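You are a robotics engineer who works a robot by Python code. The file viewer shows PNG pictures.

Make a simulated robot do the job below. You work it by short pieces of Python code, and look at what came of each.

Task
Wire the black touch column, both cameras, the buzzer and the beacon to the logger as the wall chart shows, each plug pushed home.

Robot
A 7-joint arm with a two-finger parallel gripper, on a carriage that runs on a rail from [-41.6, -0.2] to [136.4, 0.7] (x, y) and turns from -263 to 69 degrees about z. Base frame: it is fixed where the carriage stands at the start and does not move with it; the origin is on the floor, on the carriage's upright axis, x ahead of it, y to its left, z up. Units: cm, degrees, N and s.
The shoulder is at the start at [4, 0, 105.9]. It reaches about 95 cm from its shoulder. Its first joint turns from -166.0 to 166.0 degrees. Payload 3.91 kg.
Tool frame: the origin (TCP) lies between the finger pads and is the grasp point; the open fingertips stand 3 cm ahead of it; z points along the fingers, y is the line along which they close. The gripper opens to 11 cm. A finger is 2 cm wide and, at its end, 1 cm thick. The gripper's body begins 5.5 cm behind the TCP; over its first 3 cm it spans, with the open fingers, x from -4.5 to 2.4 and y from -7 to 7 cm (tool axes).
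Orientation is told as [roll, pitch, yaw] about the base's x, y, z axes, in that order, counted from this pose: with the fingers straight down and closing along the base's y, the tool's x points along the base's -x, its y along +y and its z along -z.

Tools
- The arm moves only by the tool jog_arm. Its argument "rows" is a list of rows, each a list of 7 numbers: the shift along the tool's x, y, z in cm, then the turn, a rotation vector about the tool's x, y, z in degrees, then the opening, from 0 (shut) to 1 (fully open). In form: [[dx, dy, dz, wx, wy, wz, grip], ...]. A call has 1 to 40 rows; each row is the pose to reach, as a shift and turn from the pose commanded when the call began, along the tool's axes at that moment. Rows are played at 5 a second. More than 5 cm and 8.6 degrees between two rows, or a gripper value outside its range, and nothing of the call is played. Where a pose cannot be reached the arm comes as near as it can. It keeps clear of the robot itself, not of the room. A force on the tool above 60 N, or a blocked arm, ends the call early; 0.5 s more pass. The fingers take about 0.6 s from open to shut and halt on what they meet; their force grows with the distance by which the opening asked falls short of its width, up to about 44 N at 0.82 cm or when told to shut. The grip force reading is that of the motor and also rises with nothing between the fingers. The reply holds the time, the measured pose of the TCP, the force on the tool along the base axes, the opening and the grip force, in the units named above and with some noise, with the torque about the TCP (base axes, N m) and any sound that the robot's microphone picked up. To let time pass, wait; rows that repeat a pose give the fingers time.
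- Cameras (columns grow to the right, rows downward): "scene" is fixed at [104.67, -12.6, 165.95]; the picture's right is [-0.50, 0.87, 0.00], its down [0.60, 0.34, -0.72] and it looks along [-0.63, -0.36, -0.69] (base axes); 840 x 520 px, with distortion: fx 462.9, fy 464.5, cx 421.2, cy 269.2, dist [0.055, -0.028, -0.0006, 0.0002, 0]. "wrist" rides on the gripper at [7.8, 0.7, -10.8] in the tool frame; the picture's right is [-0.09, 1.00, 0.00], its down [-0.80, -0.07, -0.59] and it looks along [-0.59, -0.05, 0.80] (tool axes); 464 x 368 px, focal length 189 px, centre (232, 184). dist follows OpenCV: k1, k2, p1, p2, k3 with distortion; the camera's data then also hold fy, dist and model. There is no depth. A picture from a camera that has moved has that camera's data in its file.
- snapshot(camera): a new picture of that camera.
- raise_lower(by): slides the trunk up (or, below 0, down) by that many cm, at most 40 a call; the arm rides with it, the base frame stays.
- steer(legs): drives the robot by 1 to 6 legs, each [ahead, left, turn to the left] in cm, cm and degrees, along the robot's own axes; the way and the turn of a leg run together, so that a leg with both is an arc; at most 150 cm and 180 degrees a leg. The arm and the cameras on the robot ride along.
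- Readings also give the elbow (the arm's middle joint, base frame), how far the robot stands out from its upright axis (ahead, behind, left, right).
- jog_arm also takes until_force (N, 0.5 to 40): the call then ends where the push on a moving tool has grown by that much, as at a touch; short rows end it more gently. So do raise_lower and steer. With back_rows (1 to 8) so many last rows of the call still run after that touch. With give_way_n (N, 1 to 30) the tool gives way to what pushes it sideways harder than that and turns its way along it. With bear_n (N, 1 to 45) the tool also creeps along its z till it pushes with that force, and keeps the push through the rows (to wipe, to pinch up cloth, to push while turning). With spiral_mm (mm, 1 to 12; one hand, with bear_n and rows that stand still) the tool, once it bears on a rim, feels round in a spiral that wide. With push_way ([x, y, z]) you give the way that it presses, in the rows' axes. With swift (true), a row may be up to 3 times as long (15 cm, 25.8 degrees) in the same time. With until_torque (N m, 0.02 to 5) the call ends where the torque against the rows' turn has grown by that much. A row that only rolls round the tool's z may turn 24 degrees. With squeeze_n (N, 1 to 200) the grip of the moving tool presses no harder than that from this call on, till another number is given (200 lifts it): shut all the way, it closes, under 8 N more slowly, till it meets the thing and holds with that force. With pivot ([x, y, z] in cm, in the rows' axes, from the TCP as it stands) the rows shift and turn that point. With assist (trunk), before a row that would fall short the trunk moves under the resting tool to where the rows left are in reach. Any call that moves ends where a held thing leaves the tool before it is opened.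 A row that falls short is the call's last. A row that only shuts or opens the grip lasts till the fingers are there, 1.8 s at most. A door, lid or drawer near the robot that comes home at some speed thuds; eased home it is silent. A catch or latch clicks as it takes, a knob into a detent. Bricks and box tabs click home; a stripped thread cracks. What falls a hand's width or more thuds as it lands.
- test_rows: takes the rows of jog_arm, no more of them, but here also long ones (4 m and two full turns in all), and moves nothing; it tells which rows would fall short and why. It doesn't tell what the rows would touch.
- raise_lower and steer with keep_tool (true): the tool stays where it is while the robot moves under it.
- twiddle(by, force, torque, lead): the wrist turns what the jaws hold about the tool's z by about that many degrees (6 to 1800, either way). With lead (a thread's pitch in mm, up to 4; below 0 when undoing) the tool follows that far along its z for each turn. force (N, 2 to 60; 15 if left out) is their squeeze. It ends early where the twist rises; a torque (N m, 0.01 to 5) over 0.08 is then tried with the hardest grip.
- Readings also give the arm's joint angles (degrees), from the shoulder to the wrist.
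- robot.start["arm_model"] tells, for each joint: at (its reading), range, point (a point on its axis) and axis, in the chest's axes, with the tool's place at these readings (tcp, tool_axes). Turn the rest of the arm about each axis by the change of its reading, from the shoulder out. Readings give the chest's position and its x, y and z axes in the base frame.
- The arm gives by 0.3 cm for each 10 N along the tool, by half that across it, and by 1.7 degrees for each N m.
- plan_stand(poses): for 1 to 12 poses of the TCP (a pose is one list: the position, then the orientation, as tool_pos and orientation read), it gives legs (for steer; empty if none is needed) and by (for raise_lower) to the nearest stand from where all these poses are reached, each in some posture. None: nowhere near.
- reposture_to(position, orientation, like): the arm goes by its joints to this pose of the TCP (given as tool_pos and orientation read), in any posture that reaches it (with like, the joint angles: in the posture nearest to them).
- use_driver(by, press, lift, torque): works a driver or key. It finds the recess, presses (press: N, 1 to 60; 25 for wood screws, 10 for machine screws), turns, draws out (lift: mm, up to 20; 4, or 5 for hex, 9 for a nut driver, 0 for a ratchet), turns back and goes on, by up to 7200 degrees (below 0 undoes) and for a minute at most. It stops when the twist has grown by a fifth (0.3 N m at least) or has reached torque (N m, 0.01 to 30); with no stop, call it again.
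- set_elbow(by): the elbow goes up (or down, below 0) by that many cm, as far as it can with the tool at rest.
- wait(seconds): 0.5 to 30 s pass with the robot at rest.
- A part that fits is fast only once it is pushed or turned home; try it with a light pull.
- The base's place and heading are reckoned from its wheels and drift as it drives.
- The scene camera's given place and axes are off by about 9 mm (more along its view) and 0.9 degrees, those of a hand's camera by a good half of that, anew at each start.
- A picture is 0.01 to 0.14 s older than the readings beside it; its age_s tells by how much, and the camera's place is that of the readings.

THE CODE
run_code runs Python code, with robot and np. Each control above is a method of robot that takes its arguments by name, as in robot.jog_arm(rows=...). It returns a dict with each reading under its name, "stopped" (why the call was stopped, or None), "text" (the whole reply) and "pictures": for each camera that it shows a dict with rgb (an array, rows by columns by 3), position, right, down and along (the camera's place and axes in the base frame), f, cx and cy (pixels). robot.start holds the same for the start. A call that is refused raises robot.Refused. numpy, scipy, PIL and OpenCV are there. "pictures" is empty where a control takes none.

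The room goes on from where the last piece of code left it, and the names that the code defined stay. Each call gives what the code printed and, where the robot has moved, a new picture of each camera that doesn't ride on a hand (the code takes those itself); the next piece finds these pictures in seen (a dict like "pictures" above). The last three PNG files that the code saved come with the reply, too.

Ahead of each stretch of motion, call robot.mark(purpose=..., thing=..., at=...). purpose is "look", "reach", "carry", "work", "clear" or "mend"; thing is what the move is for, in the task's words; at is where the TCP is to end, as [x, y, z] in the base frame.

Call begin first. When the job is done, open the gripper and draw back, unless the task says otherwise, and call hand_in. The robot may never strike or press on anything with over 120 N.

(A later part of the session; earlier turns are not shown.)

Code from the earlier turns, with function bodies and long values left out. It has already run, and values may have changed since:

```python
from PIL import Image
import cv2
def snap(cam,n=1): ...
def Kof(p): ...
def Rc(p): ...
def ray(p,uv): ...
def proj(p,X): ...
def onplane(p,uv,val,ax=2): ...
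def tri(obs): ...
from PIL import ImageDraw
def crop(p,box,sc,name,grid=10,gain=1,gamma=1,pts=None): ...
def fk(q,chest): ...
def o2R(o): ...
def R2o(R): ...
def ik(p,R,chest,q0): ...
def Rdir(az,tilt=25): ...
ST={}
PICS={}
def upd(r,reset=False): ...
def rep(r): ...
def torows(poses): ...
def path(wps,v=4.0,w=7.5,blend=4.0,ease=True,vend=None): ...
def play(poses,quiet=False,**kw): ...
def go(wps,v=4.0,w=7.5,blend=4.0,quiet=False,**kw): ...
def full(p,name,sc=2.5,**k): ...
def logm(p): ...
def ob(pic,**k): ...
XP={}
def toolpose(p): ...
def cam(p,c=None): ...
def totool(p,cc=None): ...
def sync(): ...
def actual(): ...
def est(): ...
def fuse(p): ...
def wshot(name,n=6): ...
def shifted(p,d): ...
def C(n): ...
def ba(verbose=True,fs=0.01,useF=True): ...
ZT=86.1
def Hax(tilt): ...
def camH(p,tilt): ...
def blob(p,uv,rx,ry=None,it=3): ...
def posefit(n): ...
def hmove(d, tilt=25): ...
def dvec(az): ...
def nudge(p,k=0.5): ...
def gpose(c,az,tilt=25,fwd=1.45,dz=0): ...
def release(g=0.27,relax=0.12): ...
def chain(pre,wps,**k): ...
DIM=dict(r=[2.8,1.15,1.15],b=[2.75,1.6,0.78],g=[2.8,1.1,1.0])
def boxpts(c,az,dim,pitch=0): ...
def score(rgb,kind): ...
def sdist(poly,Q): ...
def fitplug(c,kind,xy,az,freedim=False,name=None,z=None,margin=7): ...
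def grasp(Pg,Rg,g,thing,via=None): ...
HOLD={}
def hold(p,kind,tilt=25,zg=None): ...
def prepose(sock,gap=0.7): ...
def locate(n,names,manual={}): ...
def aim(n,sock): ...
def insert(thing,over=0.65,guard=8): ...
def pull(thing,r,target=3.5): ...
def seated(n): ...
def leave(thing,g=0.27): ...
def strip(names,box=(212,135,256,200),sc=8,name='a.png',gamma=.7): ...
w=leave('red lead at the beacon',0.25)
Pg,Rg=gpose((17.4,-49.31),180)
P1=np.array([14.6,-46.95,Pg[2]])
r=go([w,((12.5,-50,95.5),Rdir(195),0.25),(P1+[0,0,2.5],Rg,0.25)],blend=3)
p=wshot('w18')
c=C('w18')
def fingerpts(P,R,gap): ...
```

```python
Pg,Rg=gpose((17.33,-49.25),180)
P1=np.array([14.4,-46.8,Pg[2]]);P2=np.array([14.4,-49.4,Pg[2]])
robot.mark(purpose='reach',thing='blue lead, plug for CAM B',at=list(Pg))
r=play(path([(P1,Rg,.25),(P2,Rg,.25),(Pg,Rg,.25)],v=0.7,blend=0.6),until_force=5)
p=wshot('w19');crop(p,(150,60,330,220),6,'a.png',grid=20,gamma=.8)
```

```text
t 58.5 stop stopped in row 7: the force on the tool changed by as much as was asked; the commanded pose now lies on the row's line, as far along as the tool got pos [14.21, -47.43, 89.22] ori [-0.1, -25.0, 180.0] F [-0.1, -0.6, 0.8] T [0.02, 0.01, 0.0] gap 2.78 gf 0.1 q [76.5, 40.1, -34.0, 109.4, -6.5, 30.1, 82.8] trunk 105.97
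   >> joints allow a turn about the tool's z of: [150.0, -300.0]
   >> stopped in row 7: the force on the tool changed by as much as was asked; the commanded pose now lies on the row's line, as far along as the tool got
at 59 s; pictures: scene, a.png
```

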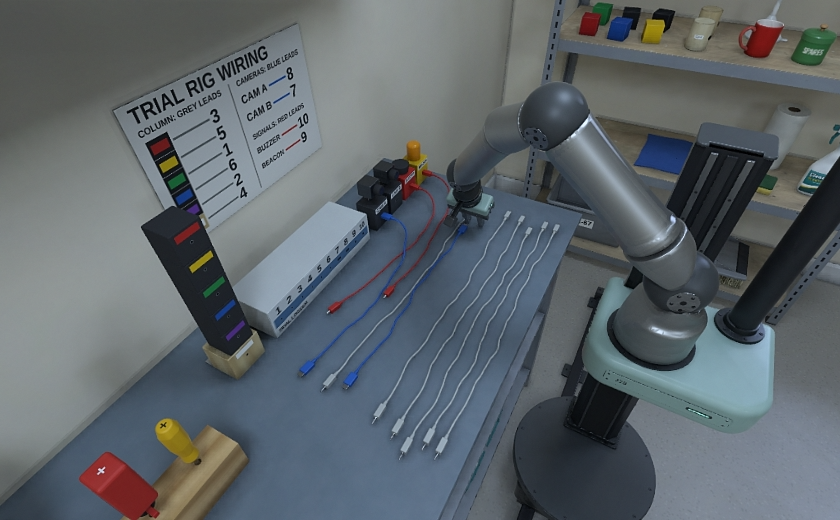

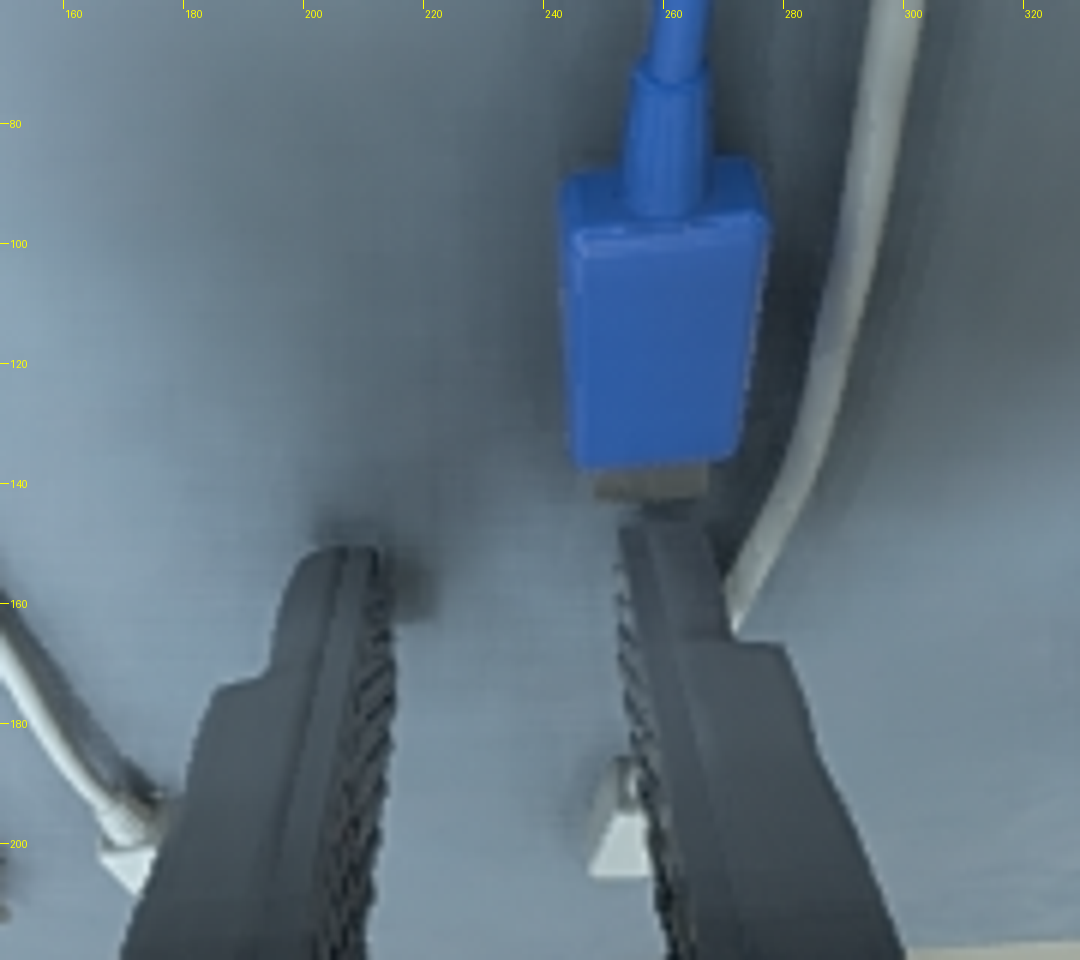

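```python
ST['p'],ST['R']=p['P'].copy(),p['R'].copy();print(ST['p'])
z=ST['p'][2]+0.13
P2=np.array([14.35,-49.4,z]);Pg2=np.array([Pg[0],Pg[1],z])
pre=[(ST['p']+[0,-0.1,0.13],Rg,.25)]
r=play(chain(pre,[(P2,Rg,.25),(Pg2,Rg,.25)],v=0.7,blend=0.6),until_force=5)
p=wshot('w20');crop(p,(150,60,330,220),6,'a.png',grid=20,gamma=.8);print(p['P'])
```

```text
[ 14.27 -47.42  89.24]
t 61.8 stop None pos [18.75, -49.22, 89.29] ori [-0.1, -25.0, 179.9] F [-0.1, 0.2, 0.5] T [0.0, 0.01, -0.01] gap 2.78 gf 0.0 q [70.9, 41.1, -34.5, 107.4, -5.2, 33.5, 86.7] trunk 105.97
   >> joints allow a turn about the tool's z of: [140.0, -300.0]
[ 18.79 -49.23  89.35]
at 62 s; pictures: scene, a.png
```

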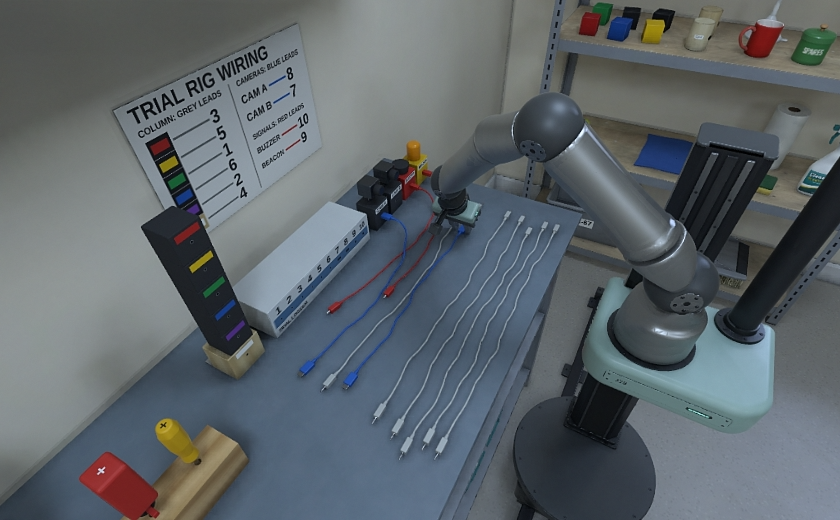

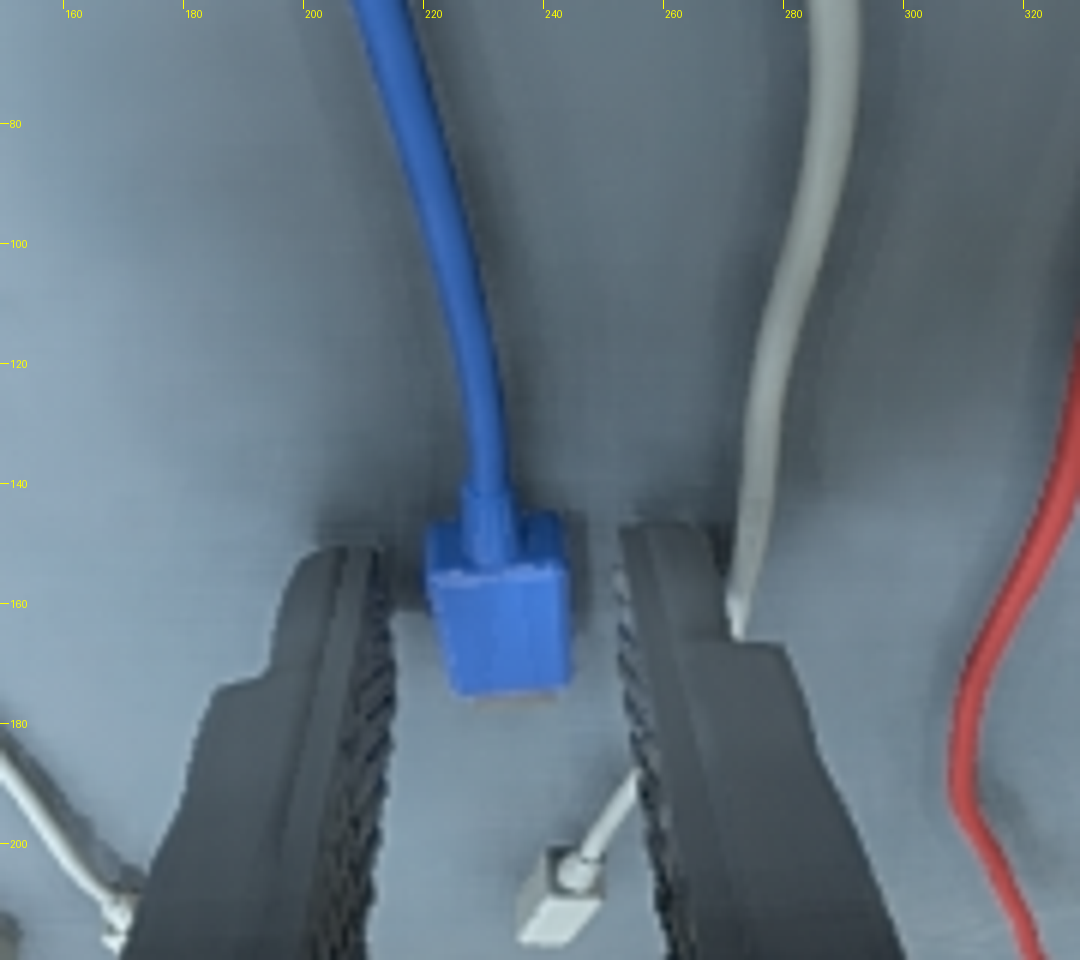

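```python
r=play([(ST['p'],ST['R'],0.0)])
p=wshot('w21');hold(p,'b');print(p['P'],R2o(p['R']))
assert 1.5<r['finger_gap']<1.65
HOLD['lat']=0
P,R=prepose('camB');print(P)
robot.mark(purpose='carry',thing='blue lead, plug for CAM B',at=list(P))
r=go([(ST['p']+[-0.5,-1,5],Rdir(188),0),((17.6,-60.5,94.5),Rdir(266),0),(P,R,0)],blend=4)
p=wshot('w22');full(p,'a.png',3,gamma=0.8);crop(p,(190,135,280,215),10,'b.png',gamma=0.7,pts=proj(C('w22'),XP['camB']));print(p['P'],R2o(p['R']))
strip(['w5','w6','w21','w22'],name='c.png')
```

```text
t 62.4 stop None pos [18.77, -49.34, 89.38] ori [-0.1, -25.0, 179.9] F [-0.1, -0.2, -0.2] T [0.0, -0.05, 0.03] gap 1.59 gf 43.9 q [70.9, 41.1, -34.5, 107.3, -5.2, 33.6, 86.7] trunk 105.97
   >> mean force: [-0.08, 0.06, 0.42]
   >> joints allow a turn about the tool's z of: [140.0, -300.0]
hold {'kind': 'b', 'tilt': 25, 'za': np.float64(-2.841975286155403), 'front': np.float64(3.170841061619732), 's': array([ 4.84, -0.15, -2.38]), 'pic': 'w16', 'sock': 'beacon', 'Pt': array([  2.11, -66.02,  92.32]), 'R': array([[-0.  ,  1.  ,  0.  ],
       [ 0.9 ,  0.  , -0.43],
       [-0.43, -0.  , -0.9 ]]), 'lat': -0.02} v 176.2
[ 18.86 -49.33  89.36] [ -0.04 -25.01 179.92]
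[ 17.59 -64.81  92.29]
t 66.1 stop None pos [17.81, -64.96, 92.3] ori [-0.1, -25.0, -90.0] F [0.0, -0.3, -0.3] T [0.01, 0.0, -0.05] gap 1.56 gf 44.1 q [118.5, 44.5, 18.7, 87.1, -13.0, 26.3, -7.2] trunk 106.01
   >> joints allow a turn about the tool's z of: [230.0, -110.0]
[ 17.81 -64.87  92.28] [ -0.07 -24.96 -90.05]
at 66 s; pictures: scene, a.png, b.png, c.png
```

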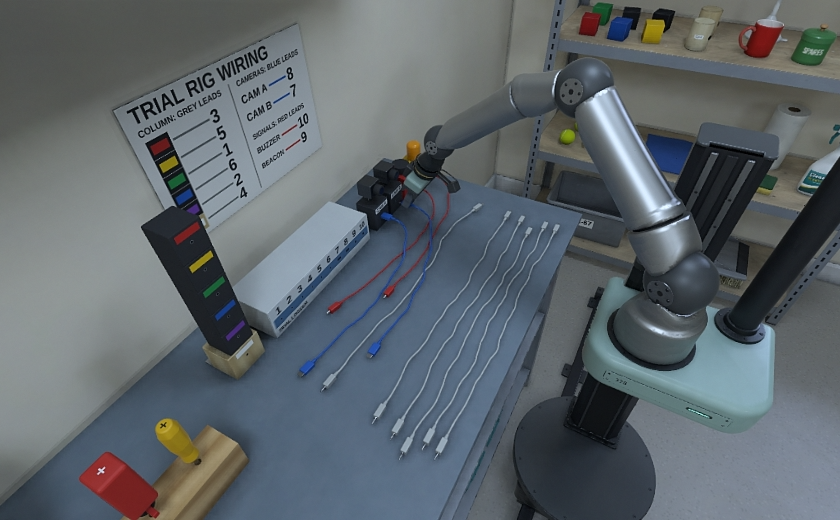

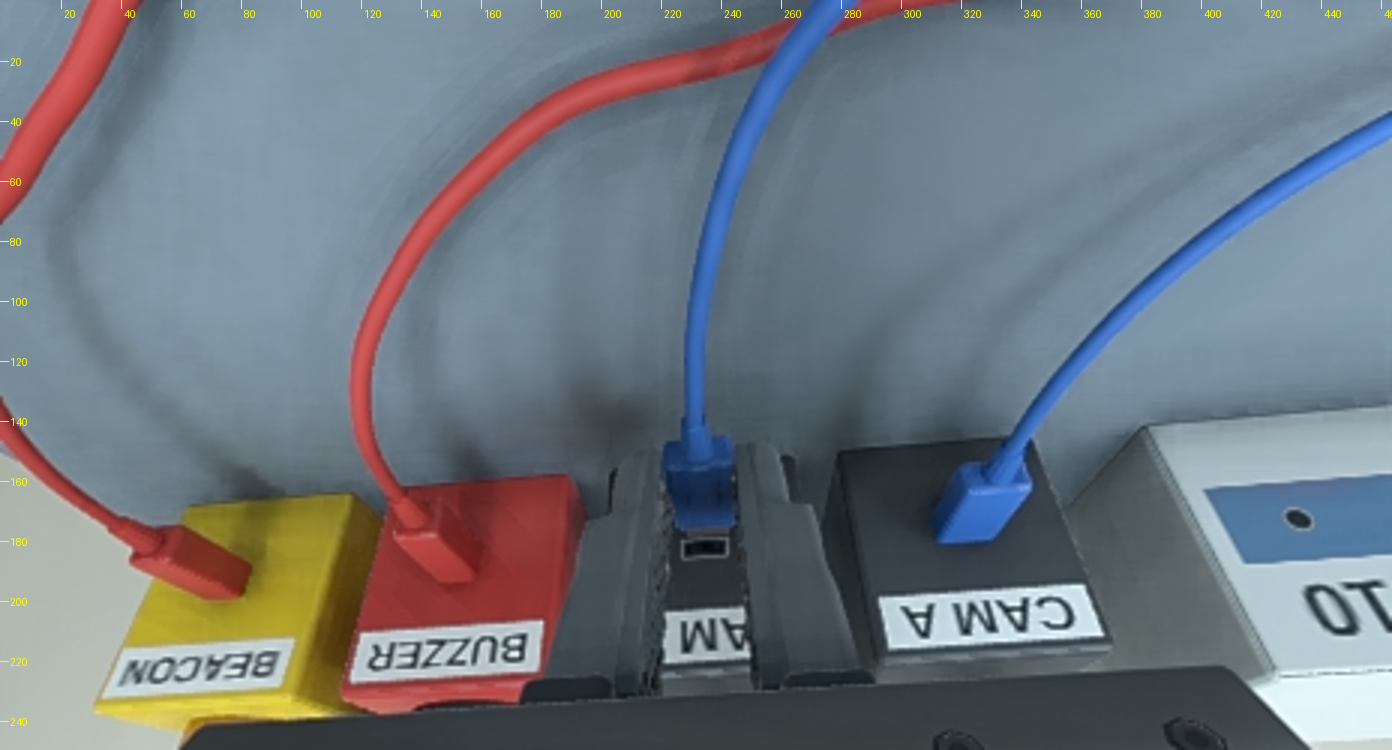

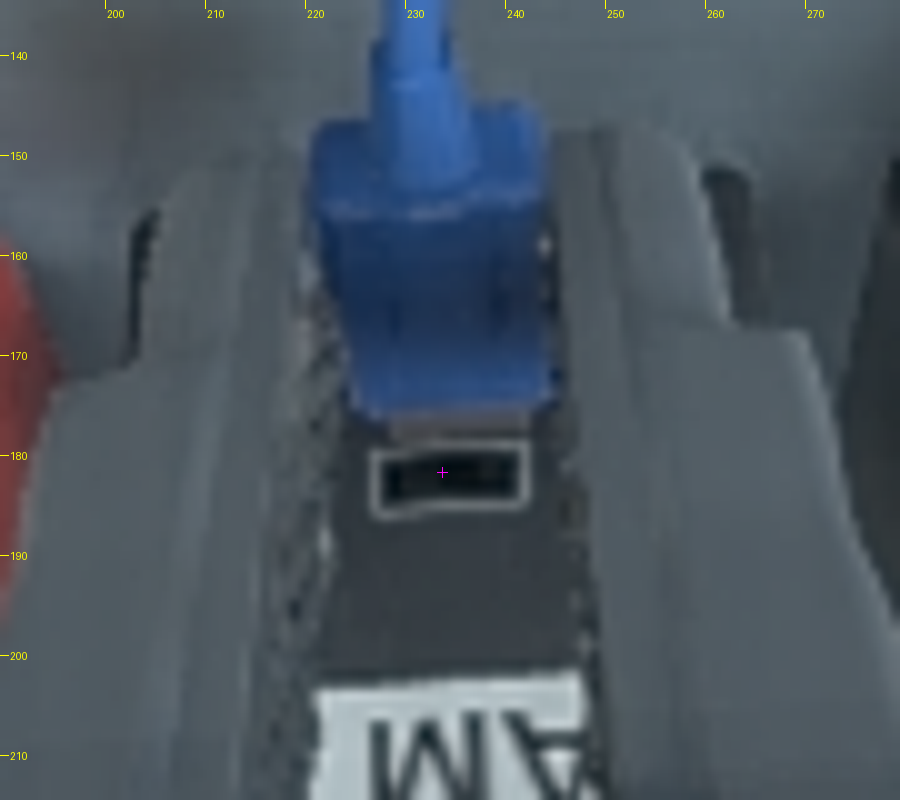

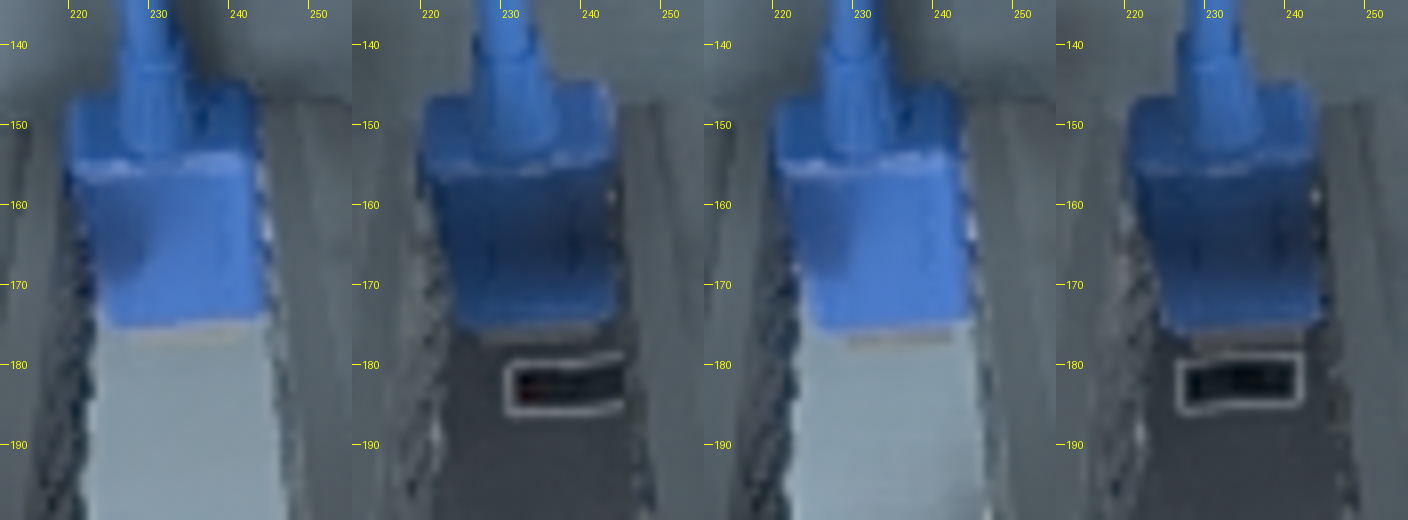

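```python
HOLD.update(za=-2.75,front=2.95,lat=0.03)
locate('w22',['l10'],dict(camB=(234.5,182.3)));aim('w22','camB')
r=insert('blue lead, plug into CAM B',guard=10)
if 'snap' in r['text']: r=pull('blue lead at CAM B',r,4.5)
p=seated('w23');print(p['P']-PICS['w22']['P'])
S1=snap('scene',6)
def topview(S,name,z=None,x0=95,x1=-5,y0=-75,y1=-20,sc=13):
    xs=np.arange(x0,x1,-1/sc); ys=np.arange(y0,y1,1/sc)
    G=np.stack(np.meshgrid(xs,ys),-1).reshape(-1,2); G=np.c_[G,np.full(len(G),ZT+.6 if z is None else z)]
    uv=proj(cam(S),G).reshape(len(ys),len(xs),2).astype(np.float32)
    top=cv2.remap(S['rgb'].astype(np.float32),uv[...,0],uv[...,1],cv2.INTER_CUBIC)
    im=Image.fromarray(np.clip(top*1.25,0,255).astype(np.uint8));d=ImageDraw.Draw(im)
    for x in range(-10,100,5): d.text(((x0-x)*sc+2,0),str(x),fill='yellow'); d.line([(x0-x)*sc,0,(x0-x)*sc,15],fill='yellow')
    for y in range(-90,-15,5): d.text((0,(y-y0)*sc),str(y),fill='yellow'); d.line([0,(y-y0)*sc,15,(y-y0)*sc],fill='yellow')
    im.save(name)
topview(S1,'a.png')
```

```text
locate [-0.04  0.12  0.02  0.   -0.02  0.02] {'l10': (array([432.4, 172.6]), array([0.2, 0. ])), 'camB': (array([234.5, 182.3]), array([-0.3, -0.1]))}
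socket in plug axes [ 4.93 -0.15 -2.83] left -0.18 up -0.08 travel 1.98
t 69.8 stop None pos [17.41, -66.87, 92.33] ori [0.1, -23.9, -89.8] F [2.1, 17.9, 4.0] T [0.42, -0.09, 0.04] gap 1.56 gf 43.2 q [117.3, 47.6, 18.5, 80.7, -12.8, 30.6, -7.7] trunk 106.05
   >> joints allow a turn about the tool's z of: [230.0, -140.0]
   >> heard: snap
t 70.9 stop None pos [17.47, -66.82, 92.17] ori [-0.1, -25.3, -89.7] F [1.5, -2.4, 2.6] T [-0.11, -0.05, 0.01] gap 1.56 gf 43.8 q [117.6, 46.9, 18.6, 82.4, -12.8, 28.2, -7.7] trunk 105.91
   >> mean force: [1.79, -2.05, 2.44]
   >> joints allow a turn about the tool's z of: [230.0, -130.0]
[-0.33 -1.89 -0.02]
at 71 s; pictures: scene, b.png, a.png
```

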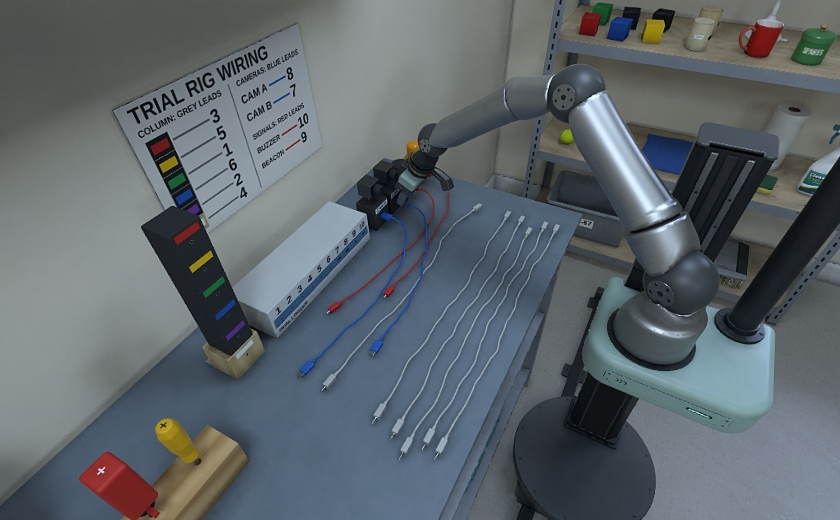

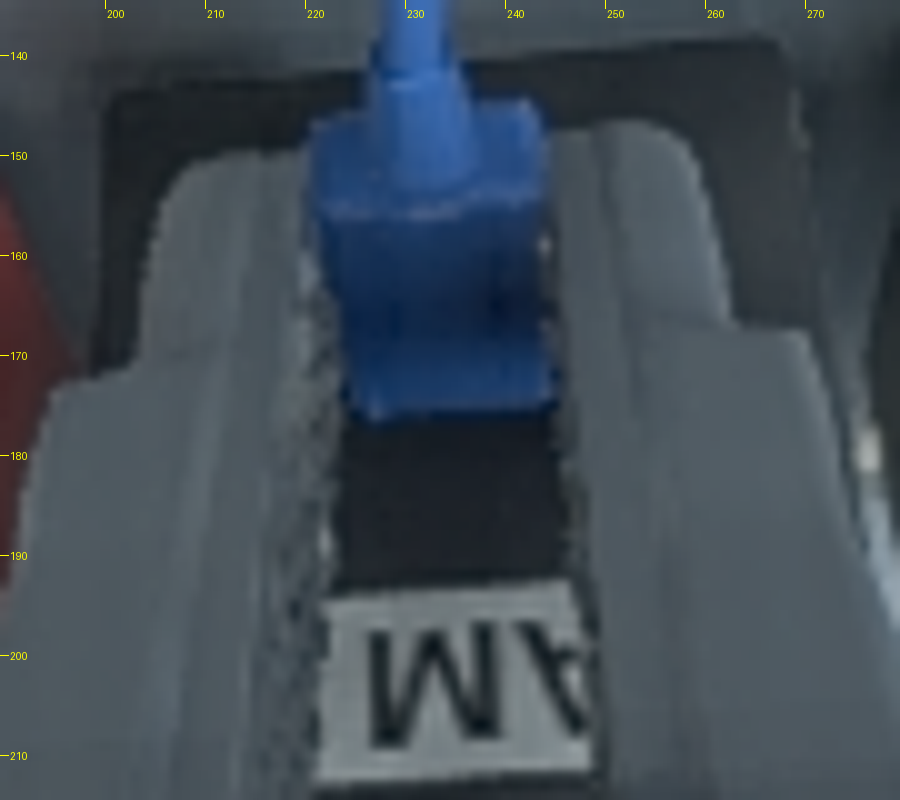

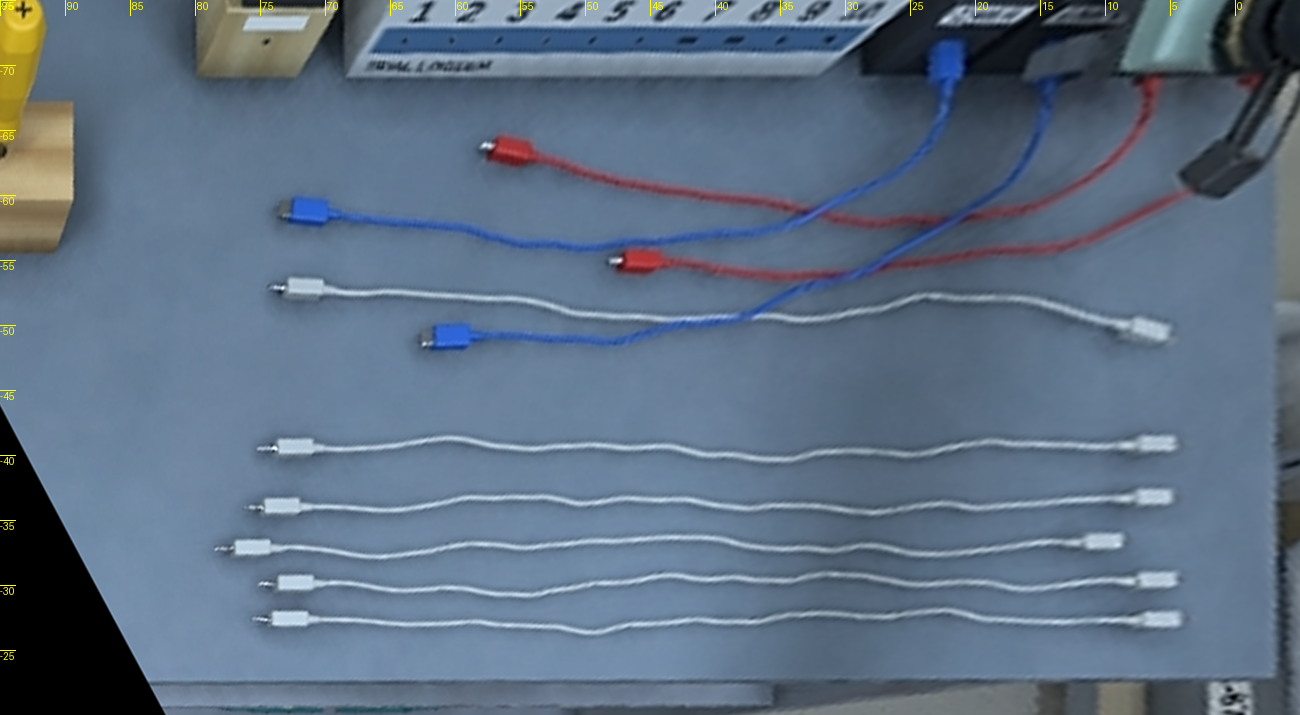

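```python
w=leave('blue lead at CAM B',0.27)
Pg,Rg=gpose((45.9,-55.0),360)
P1=np.array([48.3,-53.7,Pg[2]])
robot.mark(purpose='reach',thing='beacon lead, plug for logger 9',at=list(P1+[-1.5,0,3.2]))
r=go([(w[0]+[0,0.5,1.5],w[1],w[2]),((38,-55.5,97),Rdir(335),0.22),(P1+[-1.5,0,3.2],Rg,0.2)],blend=5)
p=wshot('w24');nudge(p)
c=C('w24');full(p,'a.png',3,gamma=.8)
x=fitplug(c,'r',(45.9,-55.0),360,name='b.png')
```

```text
t 74.9 stop None pos [46.83, -53.86, 92.54] ori [-0.3, -24.9, 0.0] F [0.6, 0.3, -0.9] T [-0.03, -0.01, 0.01] gap 2.27 gf 0.1 q [122.6, 51.0, 54.8, 98.0, -21.4, 44.5, -67.1] trunk 105.89
   >> joints allow a turn about the tool's z of: [290.0, -120.0]
cmd offset [ 0.1  -0.13  0.02] [-0.21  0.15 -0.03]
plug fit [ 46.17 -54.95 358.34   2.7    1.18   1.2 ] rms 0.125
at 75 s; pictures: scene, a.png, b.png
```

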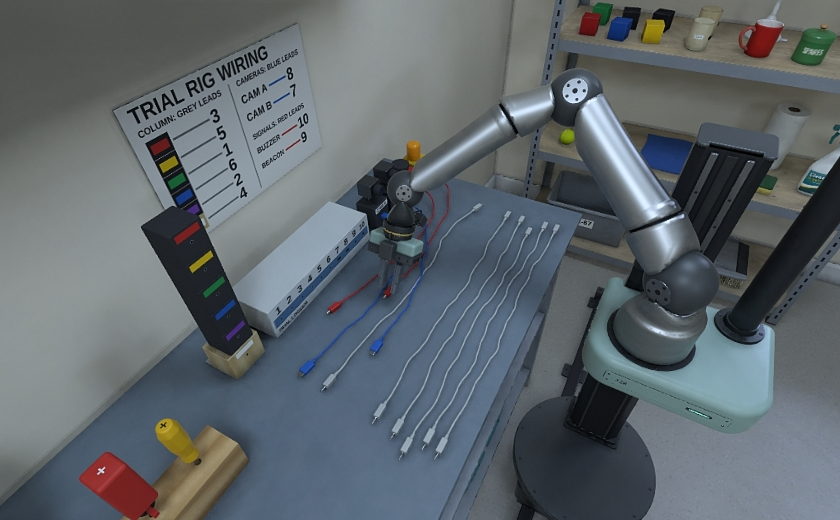

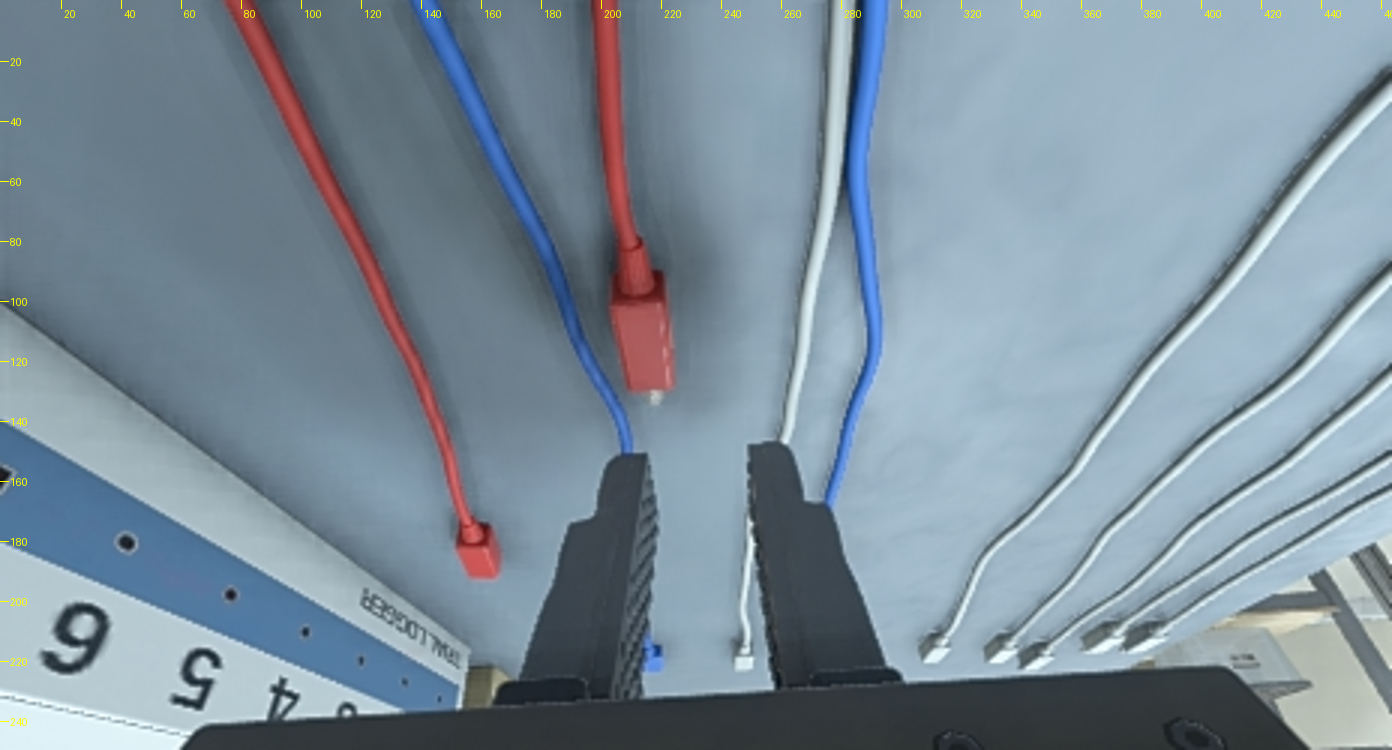

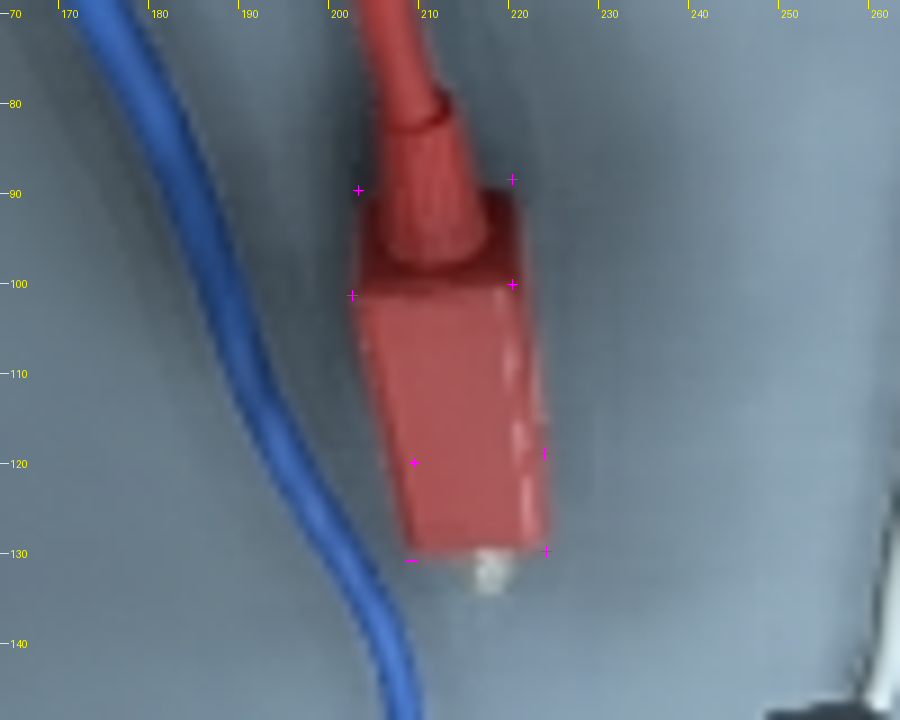

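```python
for uv in [(158,40),(168,60),(174,70),(180,80),(184,90),(188,100),(191,110),(196,120),(202,130),(207,140)]: print(uv,onplane(c,uv,ZT+.22),onplane(c,uv,ZT+.5))
for uv in [(202.5,40),(204,60),(207,75)]: print(onplane(c,uv,ZT+.4))
print([blob(p,uv,5) for uv in [(42,180),(77,197.5),(102,210),(120.5,219.7),(135,226.5),(146.5,232.5)]])
```

```text
(158, 40) [ 41.51 -57.24  86.32] [ 41.39 -57.14  86.6 ]
(168, 60) [ 42.55 -57.09  86.32] [ 42.41 -57.    86.6 ]
(174, 70) [ 43.15 -56.95  86.32] [ 43.   -56.86  86.6 ]
(180, 80) [ 43.81 -56.79  86.32] [ 43.64 -56.71  86.6 ]
(184, 90) [ 44.53 -56.75  86.32] [ 44.34 -56.67  86.6 ]
(188, 100) [ 45.32 -56.71  86.32] [ 45.11 -56.63  86.6 ]
(191, 110) [ 46.19 -56.74  86.32] [ 45.96 -56.65  86.6 ]
(196, 120) [ 47.19 -56.61  86.32] [ 46.94 -56.53  86.6 ]
(202, 130) [ 48.32 -56.38  86.32] [ 48.05 -56.31  86.6 ]
(207, 140) [ 49.61 -56.21  86.32] [ 49.3  -56.14  86.6 ]
[ 41.67 -54.84  86.5 ]
[ 42.68 -54.98  86.5 ]
[ 43.57 -54.98  86.5 ]
[array([ 41.83, 180.43]), array([ 76.45, 197.75]), array([101.42, 210.06]), array([119.82, 219.84]), array([134.68, 226.68]), array([148.29, 243.3 ])]
at 75 s; pictures: none, as the robot has not moved
```

```python
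print(onplane(c,(262.5,140),ZT+.22))
Pg,Rg=gpose((46.12,-54.95),359,dz=0.1)
P1=np.array([48.6,-53.6,Pg[2]]);P2=np.array([48.6,-55.15,Pg[2]])
robot.mark(purpose='reach',thing='beacon lead, plug for logger 9',at=list(Pg))
r=play(path([(P1+[-0.2,0,1.2],Rg,.2),(P1,Rg,.2),(P2,Rg,.2),(Pg,Rg,.2)],v=0.7,blend=0.6),until_force=5)
p=wshot('w25');crop(p,(150,60,330,220),6,'a.png',grid=20,gamma=.8);print(p['P'])
```

```text
[ 50.24 -51.15  86.32]
t 79.0 stop None pos [44.74, -54.89, 89.39] ori [-0.3, -25.0, -0.4] F [1.7, -0.5, 2.3] T [-0.08, -0.04, 0.02] gap 2.27 gf 0.1 q [123.4, 55.2, 53.4, 96.3, -24.0, 43.4, -68.6] trunk 105.97
   >> joints allow a turn about the tool's z of: [300.0, -100.0]
[ 44.75 -54.91  89.46]
at 79 s; pictures: scene, a.png
```

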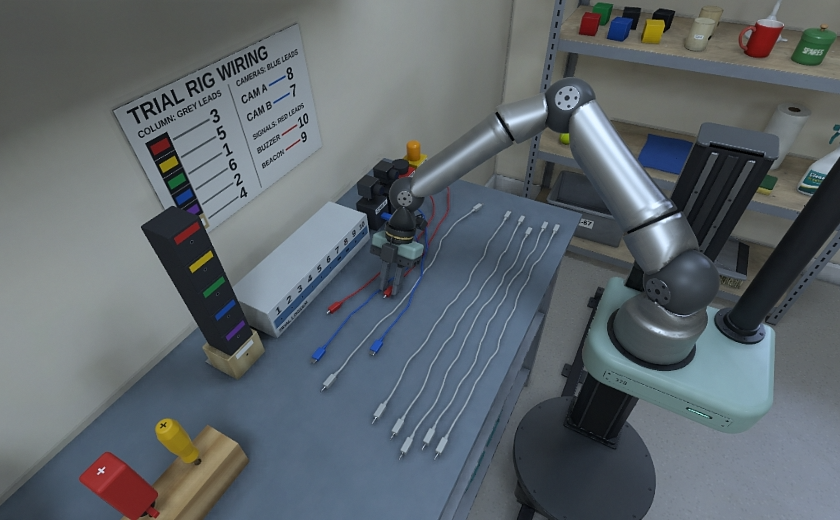

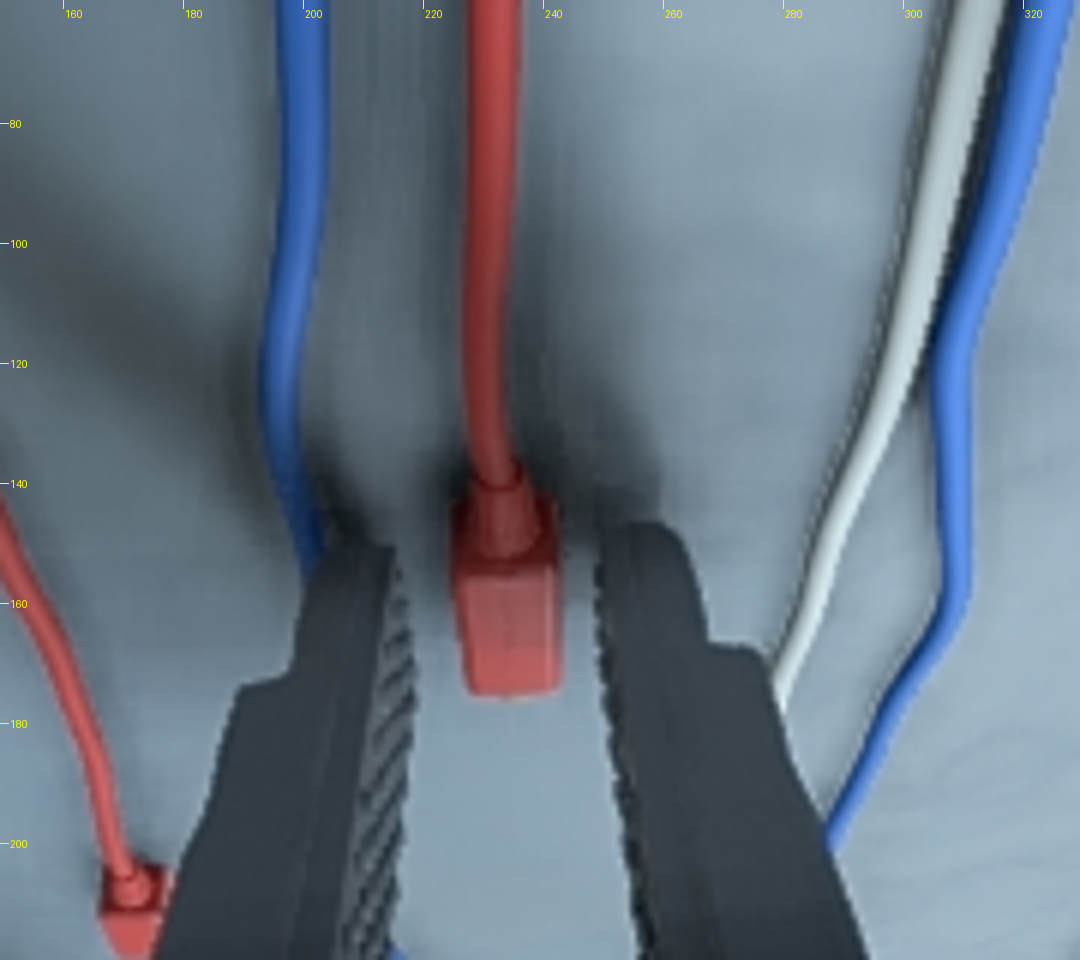

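```python
r=play([(ST['p']+[-0.15,0.1,0],ST['R'],0.0)])
p=wshot('w26');hold(p,'r',zg=(p['P'][2]+PICS['w25']['P'][2])/2);print(p['P'],R2o(p['R']))
crop(p,(170,100,290,210),8,'a.png',gamma=.8)
strip(['w11','w15','w26'],name='c.png')
```

```text
t 79.8 stop None pos [44.49, -54.75, 89.23] ori [0.3, -24.7, -1.2] F [0.0, -0.2, -0.5] T [0.0, 0.0, 0.0] gap 1.16 gf 43.6 q [123.5, 55.0, 53.1, 96.4, -23.8, 43.6, -68.2] trunk 105.97
   >> joints allow a turn about the tool's z of: [300.0, -90.0]
hold {'kind': 'r', 'tilt': 25, 'za': np.float64(-2.691572537760706), 'front': np.float64(2.7431356629625006), 's': array([ 4.93, -0.15, -2.83]), 'pic': 'w22', 'sock': 'camB', 'Pt': array([ 17.4 , -65.79,  92.21]), 'R': array([[-0.  ,  1.  ,  0.  ],
       [ 0.91,  0.  , -0.42],
       [-0.42,  0.  , -0.91]]), 'lat': 0.03} v 177.3
[ 44.47 -54.79  89.33] [  0.25 -24.7   -1.21]
at 80 s; pictures: scene, a.png, c.png
```

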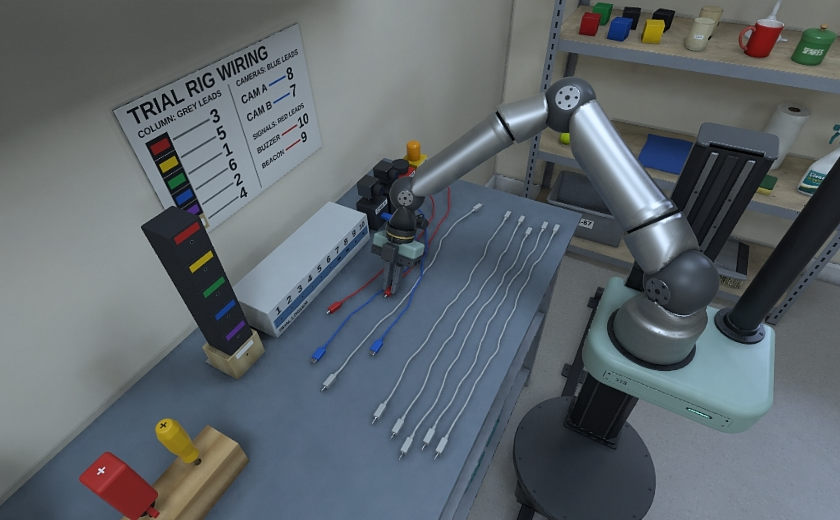

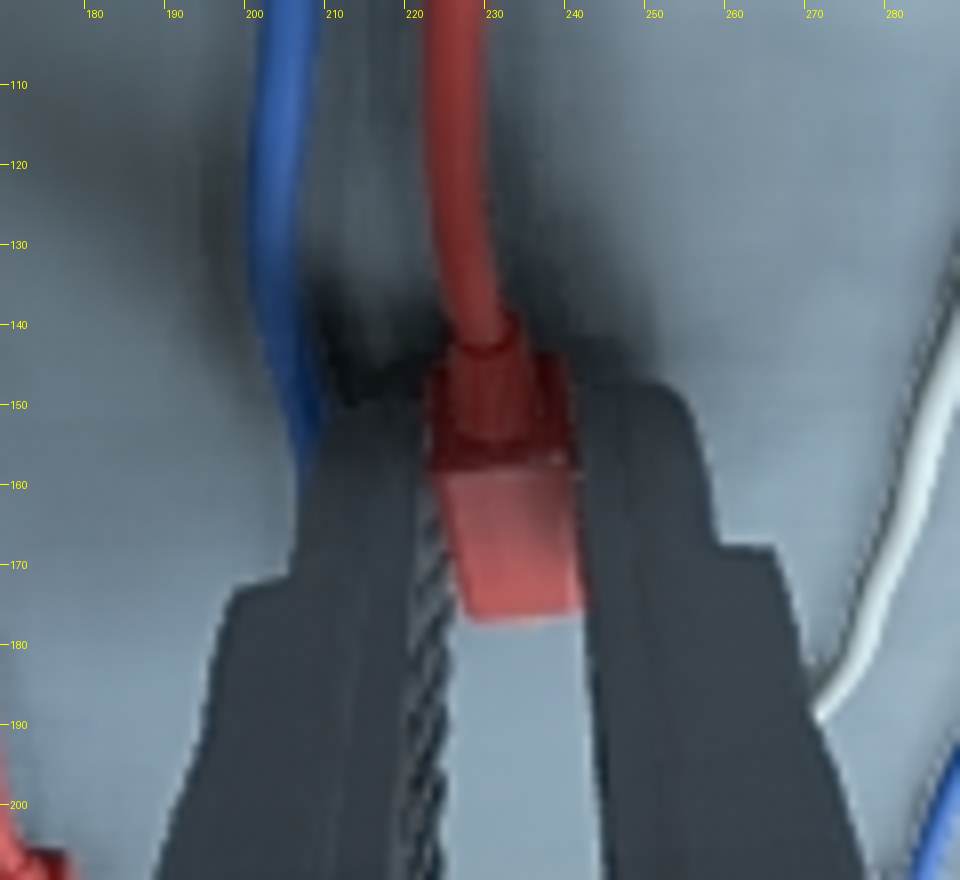

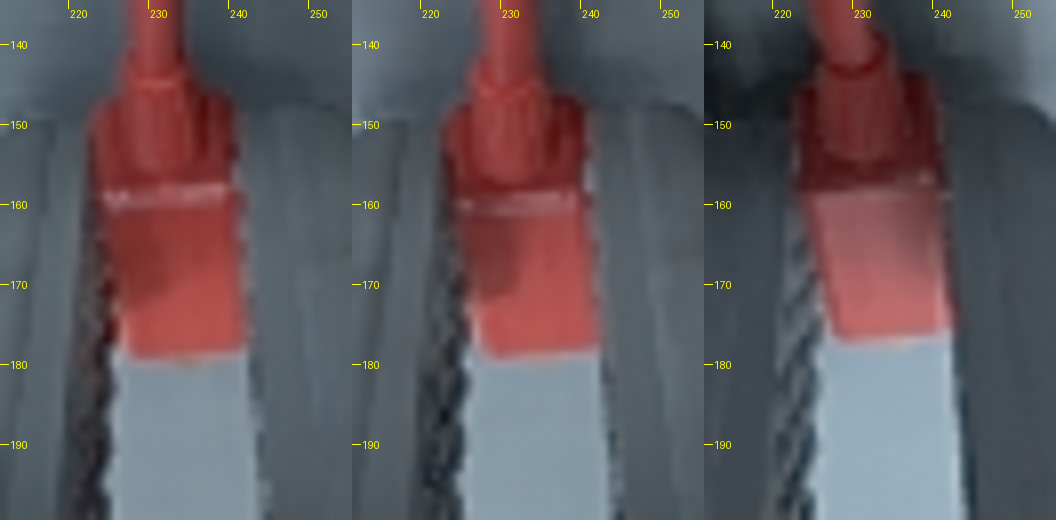

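```python
def hold(p,kind,tilt=25,zg=None):
    zg=(p['P'][2]+ST['p'][2]-.06)/2 if zg is None else zg
    za=ZT+DIM[kind][2]/2-zg;H=camH(p,tilt)
    HOLD.clear();HOLD.update(kind=kind,tilt=tilt,za=za,lat=-0.0)
    a=p['rgb'][:,228:232].mean(1)
    ch={'r':a[:,2]-a[:,0],'b':a[:,1]-a[:,2],'g':a[:,2]-a[:,0]}[kind]
    g=np.diff(ch)[168:186];i=g.argmax();w=np.clip(g[max(i-1,0):i+2],0,None);v=168.5+(w*np.arange(max(i-1,0),max(i-1,0)+len(w))).sum()/w.sum()
    fr=onplane(H,(229.5,v),za+DIM[kind][2]/2)[0]+.03
    HOLD['front']=fr;print('hold',kind,'za',round(za,2),'front',round(fr,2),'v',round(v,1))
for n,k in (('w5','b'),('w21','b'),('w11','r'),('w15','r')): hold(PICS[n],k,zg=89.3)
hold(p,'r',zg=89.37)
P,R=prepose('l9');print(P)
robot.mark(purpose='carry',thing='beacon lead, plug for logger 9',at=list(P))
r=go([(ST['p']+[-0.5,-0.3,4.5],Rdir(352),0),((38,-61,93.8),Rdir(275),0),(P,R,0)],blend=3.5)
p=wshot('w27');full(p,'a.png',3,gamma=0.8);crop(p,(190,135,280,215),10,'b.png',gamma=0.7,pts=proj(C('w27'),XP['l9']));print(p['P'],R2o(p['R']))
locate('w27',['l9','l7','l6','l5']);aim('w27','l9')
```

```text
hold b za -2.81 front 2.99 v 175.5
hold b za -2.81 front 3.11 v 176.3
hold r za -2.6 front 2.91 v 179.4
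hold r za -2.6 front 2.89 v 179.4
hold r za -2.67 front 2.7 v 177.4
[ 37.85 -65.11  92.72]
t 83.3 stop None pos [37.75, -65.08, 92.85] ori [-0.4, -24.9, -89.9] F [0.4, -0.2, 0.3] T [0.01, 0.0, 0.03] gap 1.16 gf 44.3 q [89.8, 40.3, 5.5, 91.5, -13.2, 24.0, 14.5] trunk 105.92
   >> joints allow a turn about the tool's z of: [210.0, -220.0]
[ 37.79 -65.09  92.89] [ -0.34 -24.86 -89.92]
locate [-0.12  0.14 -0.    0.01 -0.01  0.01] {'l9': (array([238.6, 180.1]), array([-0.6, -0.2])), 'l7': (array([316.9, 174.1]), array([0.1, 0.1])), 'l6': (array([357.9, 171.1]), array([0.2, 0.2])), 'l5': (array([400. , 168.1]), array([ 0.1, -0.1]))}
socket in plug axes [ 4.52  0.25 -2.8 ] left 0.25 up -0.13 travel 1.83
at 83 s; pictures: scene, a.png, b.png
```

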